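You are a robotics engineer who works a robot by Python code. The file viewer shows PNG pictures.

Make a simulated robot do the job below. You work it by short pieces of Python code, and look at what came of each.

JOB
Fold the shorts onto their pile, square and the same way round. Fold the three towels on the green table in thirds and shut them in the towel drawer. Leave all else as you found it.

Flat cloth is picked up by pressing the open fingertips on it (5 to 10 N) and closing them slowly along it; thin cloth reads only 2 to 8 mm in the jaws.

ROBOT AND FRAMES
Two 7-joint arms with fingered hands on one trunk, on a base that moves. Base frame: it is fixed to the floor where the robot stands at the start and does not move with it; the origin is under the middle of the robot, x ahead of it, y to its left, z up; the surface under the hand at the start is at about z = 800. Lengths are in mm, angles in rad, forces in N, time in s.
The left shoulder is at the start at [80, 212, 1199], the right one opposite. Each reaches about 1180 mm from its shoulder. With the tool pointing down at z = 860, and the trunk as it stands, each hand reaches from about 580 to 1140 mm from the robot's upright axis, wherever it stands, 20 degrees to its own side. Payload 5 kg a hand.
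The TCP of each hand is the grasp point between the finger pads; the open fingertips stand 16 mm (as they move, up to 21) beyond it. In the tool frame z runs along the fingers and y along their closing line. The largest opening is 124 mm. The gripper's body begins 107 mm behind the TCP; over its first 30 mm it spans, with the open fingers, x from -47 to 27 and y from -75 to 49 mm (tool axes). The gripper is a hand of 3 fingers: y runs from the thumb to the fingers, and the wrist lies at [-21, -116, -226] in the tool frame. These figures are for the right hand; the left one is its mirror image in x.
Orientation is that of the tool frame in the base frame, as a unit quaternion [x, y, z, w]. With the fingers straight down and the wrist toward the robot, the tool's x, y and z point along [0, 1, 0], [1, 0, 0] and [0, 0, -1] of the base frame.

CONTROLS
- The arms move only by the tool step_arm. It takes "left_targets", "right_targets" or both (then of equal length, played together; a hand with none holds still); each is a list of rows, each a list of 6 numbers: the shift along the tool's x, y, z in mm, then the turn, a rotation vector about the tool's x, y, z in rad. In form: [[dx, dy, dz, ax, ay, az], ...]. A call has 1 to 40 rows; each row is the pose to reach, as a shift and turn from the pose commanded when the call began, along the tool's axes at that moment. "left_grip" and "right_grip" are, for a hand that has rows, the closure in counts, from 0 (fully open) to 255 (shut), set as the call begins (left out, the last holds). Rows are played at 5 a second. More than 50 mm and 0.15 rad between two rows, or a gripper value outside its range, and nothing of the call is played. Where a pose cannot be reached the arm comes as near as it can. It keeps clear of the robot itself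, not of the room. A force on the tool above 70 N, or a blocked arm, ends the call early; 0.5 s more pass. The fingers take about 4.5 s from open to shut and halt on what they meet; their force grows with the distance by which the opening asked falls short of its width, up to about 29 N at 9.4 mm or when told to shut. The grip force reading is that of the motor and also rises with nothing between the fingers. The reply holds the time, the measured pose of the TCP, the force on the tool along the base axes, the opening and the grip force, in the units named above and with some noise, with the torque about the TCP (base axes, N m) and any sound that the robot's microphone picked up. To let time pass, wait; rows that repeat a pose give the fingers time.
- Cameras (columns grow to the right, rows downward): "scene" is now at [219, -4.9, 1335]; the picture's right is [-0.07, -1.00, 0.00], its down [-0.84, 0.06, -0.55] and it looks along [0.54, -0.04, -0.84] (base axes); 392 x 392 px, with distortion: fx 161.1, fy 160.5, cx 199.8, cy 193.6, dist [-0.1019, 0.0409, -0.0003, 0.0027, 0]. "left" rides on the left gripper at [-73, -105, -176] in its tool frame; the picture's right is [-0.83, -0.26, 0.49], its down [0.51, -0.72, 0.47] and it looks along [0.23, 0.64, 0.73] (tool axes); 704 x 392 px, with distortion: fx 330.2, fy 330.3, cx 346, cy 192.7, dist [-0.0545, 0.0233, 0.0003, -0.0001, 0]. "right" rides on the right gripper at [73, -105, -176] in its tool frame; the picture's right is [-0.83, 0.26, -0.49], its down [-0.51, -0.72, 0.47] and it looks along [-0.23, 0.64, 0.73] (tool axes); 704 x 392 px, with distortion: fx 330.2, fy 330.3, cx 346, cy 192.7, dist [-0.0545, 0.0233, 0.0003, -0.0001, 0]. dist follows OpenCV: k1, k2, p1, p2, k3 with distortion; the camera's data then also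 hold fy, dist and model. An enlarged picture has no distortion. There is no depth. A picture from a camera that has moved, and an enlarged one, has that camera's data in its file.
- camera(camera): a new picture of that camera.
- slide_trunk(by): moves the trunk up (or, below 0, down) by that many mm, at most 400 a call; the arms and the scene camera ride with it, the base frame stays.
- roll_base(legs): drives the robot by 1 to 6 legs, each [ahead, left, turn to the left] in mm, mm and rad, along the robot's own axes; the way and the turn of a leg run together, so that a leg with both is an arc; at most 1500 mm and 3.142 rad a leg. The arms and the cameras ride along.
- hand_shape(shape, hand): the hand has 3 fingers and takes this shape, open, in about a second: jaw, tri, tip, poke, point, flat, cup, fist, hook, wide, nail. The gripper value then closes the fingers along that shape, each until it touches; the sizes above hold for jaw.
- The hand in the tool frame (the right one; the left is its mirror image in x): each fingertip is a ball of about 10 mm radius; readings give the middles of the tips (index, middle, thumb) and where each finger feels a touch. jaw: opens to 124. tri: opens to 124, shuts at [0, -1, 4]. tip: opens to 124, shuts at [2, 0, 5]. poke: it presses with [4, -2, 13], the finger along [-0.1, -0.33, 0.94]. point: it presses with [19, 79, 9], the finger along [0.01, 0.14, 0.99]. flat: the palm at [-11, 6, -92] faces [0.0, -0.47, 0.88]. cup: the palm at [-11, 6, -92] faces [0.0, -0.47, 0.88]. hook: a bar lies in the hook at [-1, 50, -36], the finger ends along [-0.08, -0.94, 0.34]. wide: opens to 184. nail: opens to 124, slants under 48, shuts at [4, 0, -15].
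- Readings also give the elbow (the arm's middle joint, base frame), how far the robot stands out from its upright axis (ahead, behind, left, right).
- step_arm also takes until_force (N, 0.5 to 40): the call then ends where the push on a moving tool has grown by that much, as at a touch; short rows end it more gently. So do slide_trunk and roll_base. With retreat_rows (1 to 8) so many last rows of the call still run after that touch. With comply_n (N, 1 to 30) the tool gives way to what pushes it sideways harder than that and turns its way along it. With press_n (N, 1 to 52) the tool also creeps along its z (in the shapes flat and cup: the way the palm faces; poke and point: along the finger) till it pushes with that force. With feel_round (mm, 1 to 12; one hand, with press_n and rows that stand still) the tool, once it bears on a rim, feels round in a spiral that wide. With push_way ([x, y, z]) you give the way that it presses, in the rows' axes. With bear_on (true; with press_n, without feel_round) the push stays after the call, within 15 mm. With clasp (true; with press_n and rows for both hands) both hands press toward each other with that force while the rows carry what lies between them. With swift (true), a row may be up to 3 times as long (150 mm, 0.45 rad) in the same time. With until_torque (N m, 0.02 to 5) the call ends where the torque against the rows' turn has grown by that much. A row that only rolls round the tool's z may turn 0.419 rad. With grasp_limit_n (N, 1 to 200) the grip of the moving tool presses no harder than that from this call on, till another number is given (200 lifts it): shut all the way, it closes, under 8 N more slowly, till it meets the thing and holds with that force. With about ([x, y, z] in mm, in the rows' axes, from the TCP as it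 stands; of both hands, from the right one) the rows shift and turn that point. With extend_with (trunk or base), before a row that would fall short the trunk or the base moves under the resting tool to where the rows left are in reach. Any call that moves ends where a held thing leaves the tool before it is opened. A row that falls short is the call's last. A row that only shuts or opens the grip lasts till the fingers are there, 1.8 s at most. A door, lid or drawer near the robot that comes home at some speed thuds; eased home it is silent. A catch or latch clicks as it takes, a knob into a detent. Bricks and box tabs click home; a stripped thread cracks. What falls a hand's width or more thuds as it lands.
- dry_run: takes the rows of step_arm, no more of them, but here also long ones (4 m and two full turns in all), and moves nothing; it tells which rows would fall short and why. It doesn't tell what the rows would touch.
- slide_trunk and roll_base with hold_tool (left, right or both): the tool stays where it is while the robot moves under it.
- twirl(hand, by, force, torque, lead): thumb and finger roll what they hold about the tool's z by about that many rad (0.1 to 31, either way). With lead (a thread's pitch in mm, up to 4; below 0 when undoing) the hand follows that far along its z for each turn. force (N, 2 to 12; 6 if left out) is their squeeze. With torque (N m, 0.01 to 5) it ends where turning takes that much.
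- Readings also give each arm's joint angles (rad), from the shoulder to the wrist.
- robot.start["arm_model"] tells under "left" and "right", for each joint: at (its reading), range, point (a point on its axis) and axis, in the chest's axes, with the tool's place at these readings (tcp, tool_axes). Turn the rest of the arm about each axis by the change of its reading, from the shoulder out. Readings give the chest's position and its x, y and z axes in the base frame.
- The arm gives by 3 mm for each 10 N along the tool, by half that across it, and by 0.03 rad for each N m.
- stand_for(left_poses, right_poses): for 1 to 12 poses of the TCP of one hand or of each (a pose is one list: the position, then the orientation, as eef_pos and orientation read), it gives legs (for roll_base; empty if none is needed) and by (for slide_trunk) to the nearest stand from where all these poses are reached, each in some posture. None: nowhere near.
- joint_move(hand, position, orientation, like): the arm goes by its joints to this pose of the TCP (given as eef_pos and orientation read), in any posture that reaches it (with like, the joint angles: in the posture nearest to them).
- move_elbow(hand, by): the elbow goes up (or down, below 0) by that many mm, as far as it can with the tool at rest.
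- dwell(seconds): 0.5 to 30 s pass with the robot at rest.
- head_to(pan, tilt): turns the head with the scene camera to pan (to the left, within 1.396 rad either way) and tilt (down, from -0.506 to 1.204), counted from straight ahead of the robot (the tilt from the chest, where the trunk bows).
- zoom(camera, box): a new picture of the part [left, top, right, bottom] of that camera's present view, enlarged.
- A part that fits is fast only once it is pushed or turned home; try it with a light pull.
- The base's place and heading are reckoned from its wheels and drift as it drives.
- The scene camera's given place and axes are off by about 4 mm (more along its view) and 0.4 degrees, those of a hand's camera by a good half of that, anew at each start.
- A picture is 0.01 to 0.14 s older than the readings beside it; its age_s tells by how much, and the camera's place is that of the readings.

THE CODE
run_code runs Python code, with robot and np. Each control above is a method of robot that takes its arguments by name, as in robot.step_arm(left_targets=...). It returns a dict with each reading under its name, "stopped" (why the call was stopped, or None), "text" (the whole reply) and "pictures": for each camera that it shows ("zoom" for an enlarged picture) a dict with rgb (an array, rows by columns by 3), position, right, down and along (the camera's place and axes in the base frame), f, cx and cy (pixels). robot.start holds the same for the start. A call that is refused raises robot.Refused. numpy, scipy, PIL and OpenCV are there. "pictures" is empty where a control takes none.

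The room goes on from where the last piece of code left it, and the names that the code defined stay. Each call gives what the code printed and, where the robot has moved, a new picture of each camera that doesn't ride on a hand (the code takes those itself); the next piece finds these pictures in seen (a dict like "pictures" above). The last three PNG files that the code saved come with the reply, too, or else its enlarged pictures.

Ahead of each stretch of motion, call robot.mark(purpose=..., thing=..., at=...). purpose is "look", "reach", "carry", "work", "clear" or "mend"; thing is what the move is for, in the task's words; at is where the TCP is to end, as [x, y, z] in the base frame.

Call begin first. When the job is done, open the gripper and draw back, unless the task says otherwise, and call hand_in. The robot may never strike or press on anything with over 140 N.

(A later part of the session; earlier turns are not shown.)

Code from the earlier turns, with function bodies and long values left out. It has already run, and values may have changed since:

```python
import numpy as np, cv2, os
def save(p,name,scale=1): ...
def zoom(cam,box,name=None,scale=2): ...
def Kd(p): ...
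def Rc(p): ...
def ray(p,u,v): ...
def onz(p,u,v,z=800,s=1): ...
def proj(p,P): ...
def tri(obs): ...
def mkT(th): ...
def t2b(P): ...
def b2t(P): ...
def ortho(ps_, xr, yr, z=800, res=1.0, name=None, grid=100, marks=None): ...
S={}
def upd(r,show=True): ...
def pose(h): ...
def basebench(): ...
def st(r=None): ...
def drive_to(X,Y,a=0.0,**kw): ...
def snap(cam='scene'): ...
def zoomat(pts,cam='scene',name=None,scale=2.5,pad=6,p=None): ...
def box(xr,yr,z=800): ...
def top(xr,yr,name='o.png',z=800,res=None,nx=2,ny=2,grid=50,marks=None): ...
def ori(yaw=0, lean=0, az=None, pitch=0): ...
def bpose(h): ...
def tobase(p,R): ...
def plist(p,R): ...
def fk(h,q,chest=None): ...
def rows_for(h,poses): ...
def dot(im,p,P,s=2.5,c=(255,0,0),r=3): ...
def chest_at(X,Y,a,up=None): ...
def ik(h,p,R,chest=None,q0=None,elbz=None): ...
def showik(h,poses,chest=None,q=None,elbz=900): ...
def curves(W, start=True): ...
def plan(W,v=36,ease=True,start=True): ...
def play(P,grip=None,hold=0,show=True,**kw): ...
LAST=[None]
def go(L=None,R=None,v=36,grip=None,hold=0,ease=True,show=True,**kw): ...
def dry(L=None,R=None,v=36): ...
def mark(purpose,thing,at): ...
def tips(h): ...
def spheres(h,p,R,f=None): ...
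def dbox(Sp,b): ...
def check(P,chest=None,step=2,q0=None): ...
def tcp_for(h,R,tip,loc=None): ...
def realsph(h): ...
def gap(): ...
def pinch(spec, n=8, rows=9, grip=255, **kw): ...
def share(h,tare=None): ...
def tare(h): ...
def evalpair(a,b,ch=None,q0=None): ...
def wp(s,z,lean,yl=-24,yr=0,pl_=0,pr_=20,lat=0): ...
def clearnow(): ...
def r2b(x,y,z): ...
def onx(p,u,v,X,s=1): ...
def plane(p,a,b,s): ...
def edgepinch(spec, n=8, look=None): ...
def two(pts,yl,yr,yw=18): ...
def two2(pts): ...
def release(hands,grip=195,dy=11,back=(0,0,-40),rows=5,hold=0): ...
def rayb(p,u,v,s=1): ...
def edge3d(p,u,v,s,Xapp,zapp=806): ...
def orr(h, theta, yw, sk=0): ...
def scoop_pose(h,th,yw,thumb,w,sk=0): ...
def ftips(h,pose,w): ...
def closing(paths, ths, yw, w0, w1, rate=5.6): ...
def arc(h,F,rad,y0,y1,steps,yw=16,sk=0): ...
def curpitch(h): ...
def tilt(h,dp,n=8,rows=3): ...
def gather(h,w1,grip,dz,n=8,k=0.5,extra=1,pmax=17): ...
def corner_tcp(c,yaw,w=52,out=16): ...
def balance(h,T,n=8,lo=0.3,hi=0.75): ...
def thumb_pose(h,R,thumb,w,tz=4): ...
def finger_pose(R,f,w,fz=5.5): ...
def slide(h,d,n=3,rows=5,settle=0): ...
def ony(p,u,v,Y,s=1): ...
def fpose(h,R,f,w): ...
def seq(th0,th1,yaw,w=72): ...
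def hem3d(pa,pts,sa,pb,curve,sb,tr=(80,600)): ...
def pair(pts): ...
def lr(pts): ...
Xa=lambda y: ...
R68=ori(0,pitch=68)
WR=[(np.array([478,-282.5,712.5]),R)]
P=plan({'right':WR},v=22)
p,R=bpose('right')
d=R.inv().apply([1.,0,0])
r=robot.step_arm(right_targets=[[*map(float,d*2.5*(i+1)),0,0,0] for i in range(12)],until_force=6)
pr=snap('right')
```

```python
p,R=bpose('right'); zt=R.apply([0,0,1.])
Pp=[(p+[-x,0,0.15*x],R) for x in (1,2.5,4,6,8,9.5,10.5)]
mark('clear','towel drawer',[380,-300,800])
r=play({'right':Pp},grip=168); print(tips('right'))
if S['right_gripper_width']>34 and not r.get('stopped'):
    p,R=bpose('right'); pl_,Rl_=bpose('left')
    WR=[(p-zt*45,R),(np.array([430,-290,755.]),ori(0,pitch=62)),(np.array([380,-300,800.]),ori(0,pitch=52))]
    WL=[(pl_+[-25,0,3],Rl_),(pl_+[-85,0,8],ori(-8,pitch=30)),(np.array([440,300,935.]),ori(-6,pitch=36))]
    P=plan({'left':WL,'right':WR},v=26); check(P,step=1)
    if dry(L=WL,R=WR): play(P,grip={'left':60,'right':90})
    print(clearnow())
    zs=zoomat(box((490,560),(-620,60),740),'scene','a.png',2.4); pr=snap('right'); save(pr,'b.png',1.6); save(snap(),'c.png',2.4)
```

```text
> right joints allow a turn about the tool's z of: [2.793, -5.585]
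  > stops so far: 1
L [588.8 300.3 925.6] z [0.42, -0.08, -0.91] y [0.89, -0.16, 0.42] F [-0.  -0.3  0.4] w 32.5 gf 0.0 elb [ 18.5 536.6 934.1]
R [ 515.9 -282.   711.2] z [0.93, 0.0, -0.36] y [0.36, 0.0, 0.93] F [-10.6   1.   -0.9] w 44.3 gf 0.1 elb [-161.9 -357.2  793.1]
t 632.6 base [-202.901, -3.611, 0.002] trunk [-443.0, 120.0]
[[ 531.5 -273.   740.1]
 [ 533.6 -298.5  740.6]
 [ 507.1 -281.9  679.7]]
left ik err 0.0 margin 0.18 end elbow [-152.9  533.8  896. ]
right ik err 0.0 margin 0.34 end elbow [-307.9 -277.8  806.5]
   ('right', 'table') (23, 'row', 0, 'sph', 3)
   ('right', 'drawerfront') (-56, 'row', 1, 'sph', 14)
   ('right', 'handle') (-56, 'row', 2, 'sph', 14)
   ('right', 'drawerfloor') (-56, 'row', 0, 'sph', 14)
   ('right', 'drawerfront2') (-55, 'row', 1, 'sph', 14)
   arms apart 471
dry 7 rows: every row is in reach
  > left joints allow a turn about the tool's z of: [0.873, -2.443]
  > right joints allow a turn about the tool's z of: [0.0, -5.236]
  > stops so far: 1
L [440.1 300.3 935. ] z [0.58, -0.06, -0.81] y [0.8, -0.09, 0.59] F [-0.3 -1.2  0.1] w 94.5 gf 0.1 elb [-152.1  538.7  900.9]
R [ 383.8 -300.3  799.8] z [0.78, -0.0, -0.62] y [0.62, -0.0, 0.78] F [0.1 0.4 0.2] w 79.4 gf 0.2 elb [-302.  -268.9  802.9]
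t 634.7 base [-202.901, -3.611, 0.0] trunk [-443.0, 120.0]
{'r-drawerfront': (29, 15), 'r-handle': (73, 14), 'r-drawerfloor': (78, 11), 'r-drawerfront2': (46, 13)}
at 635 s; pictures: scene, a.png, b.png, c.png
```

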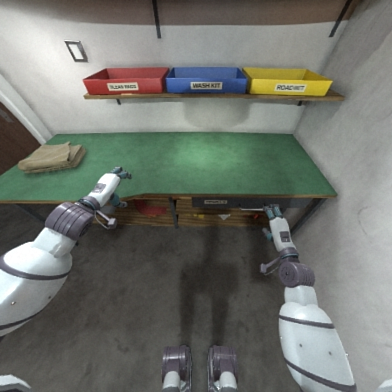

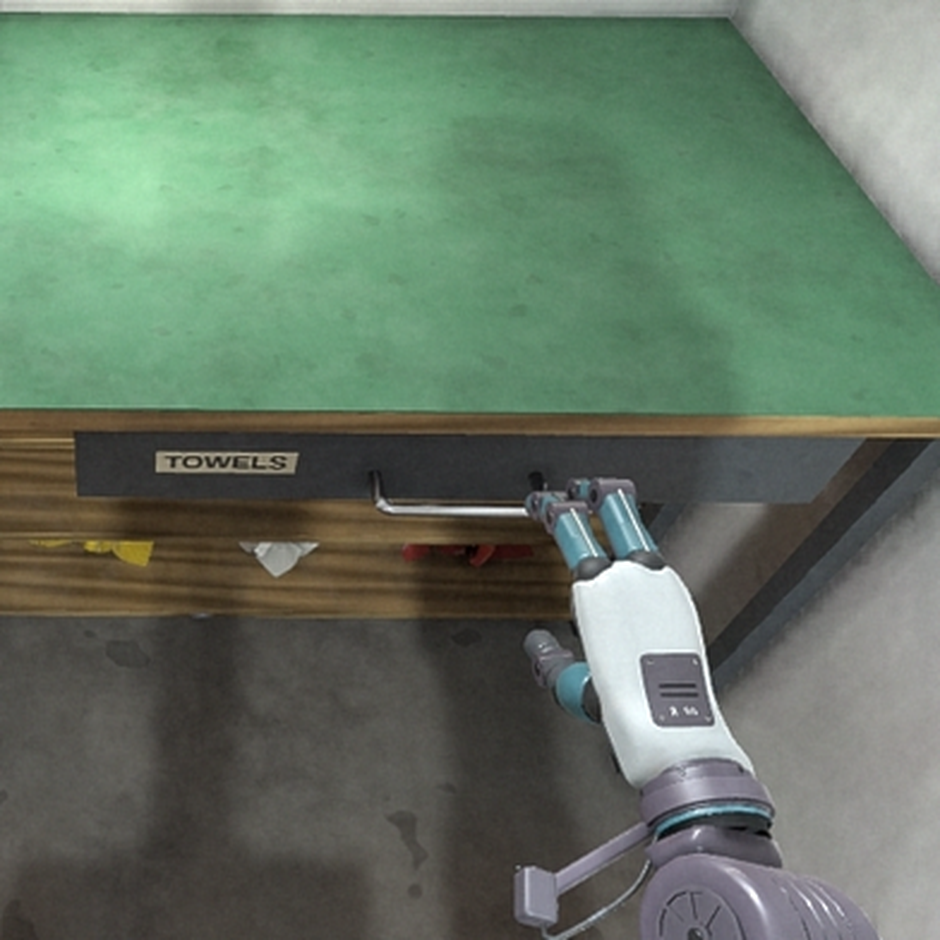

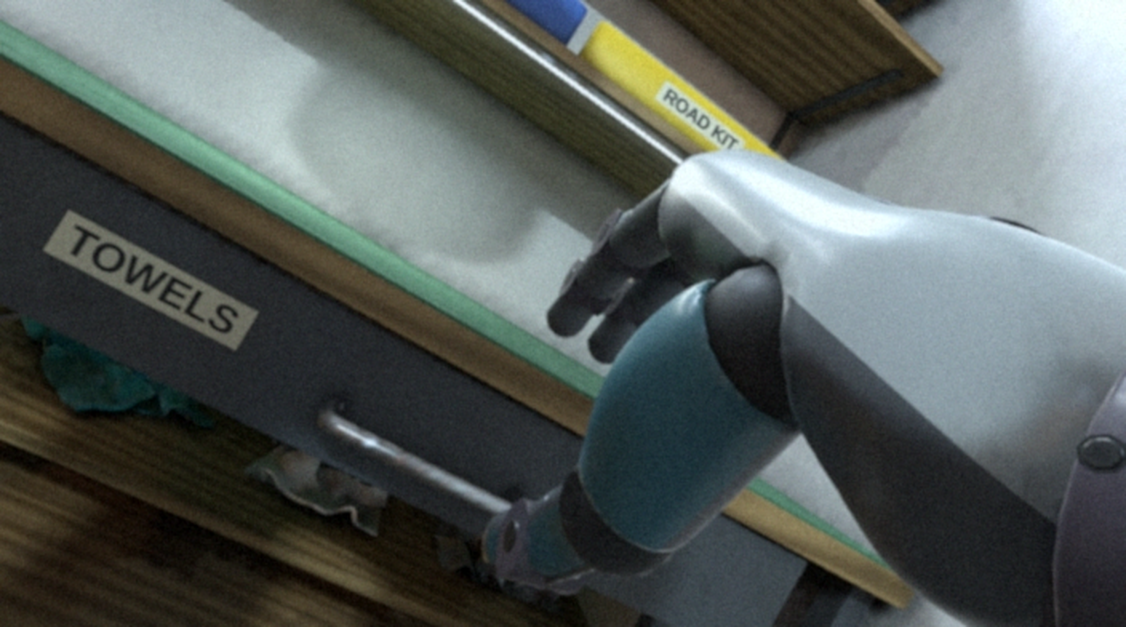

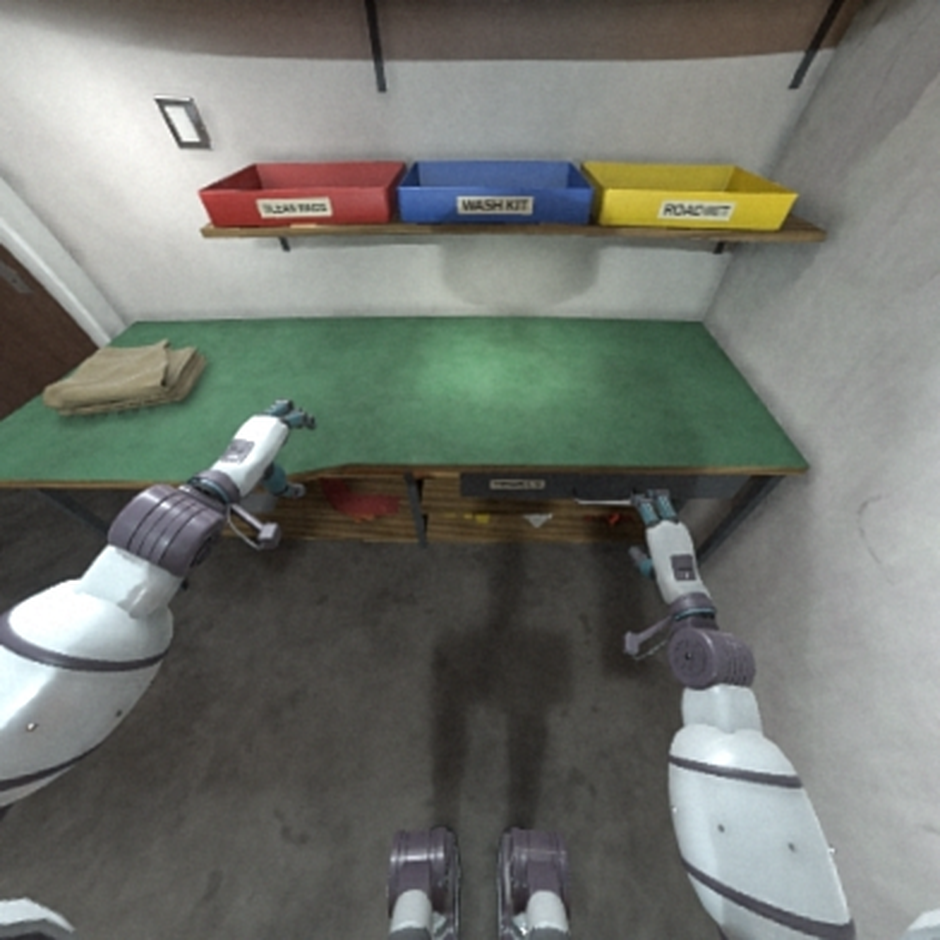

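```python
print('bar',b2t(onz(zs,450,511,715,2.4)),'hand cam',b2t(onz(pr,400,458,714,1.6)))
zoomat(box((640,1000),(760,1150),830),'scene','a.png',2.4)
top((560,1100),(650,1220),name='b.png',z=850,nx=1,ny=1);
```

```text
bar [ 499.1 -271.3  715. ] hand cam [ 509.5 -270.5  714. ]
at 635 s; pictures: a.png, b.png
```

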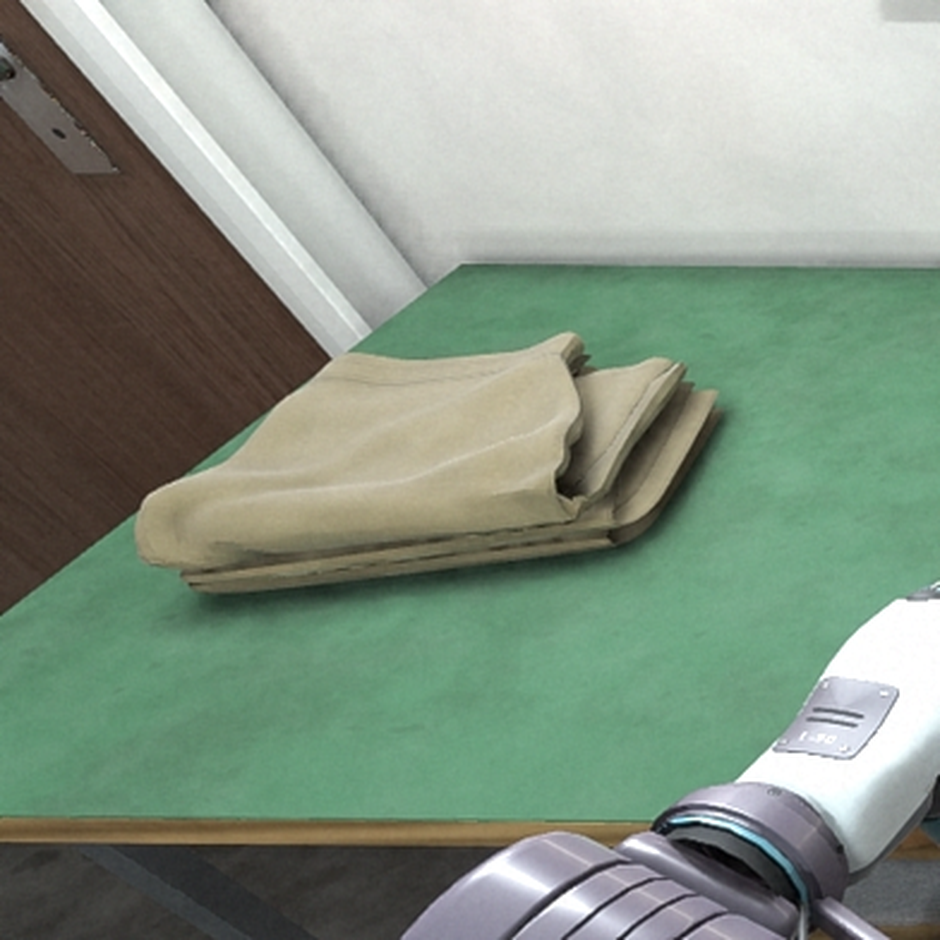

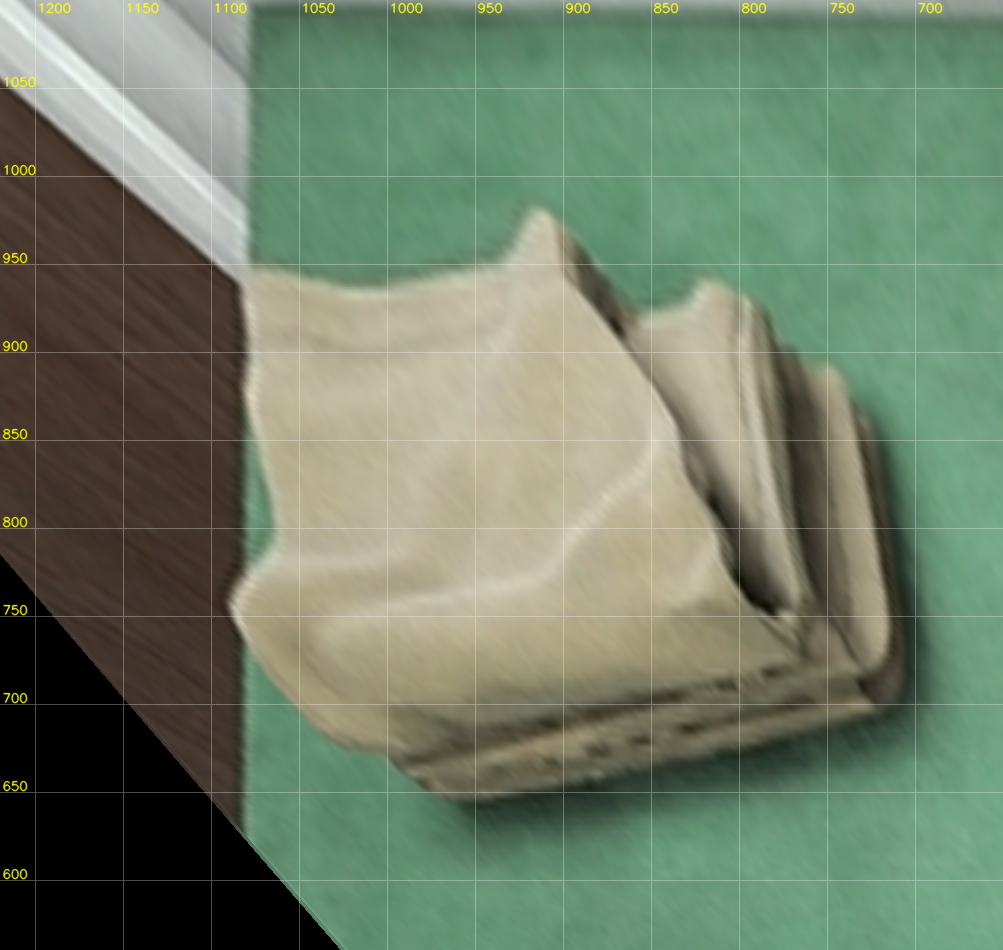

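Request:
hand_in()

```text
Handed in.
```

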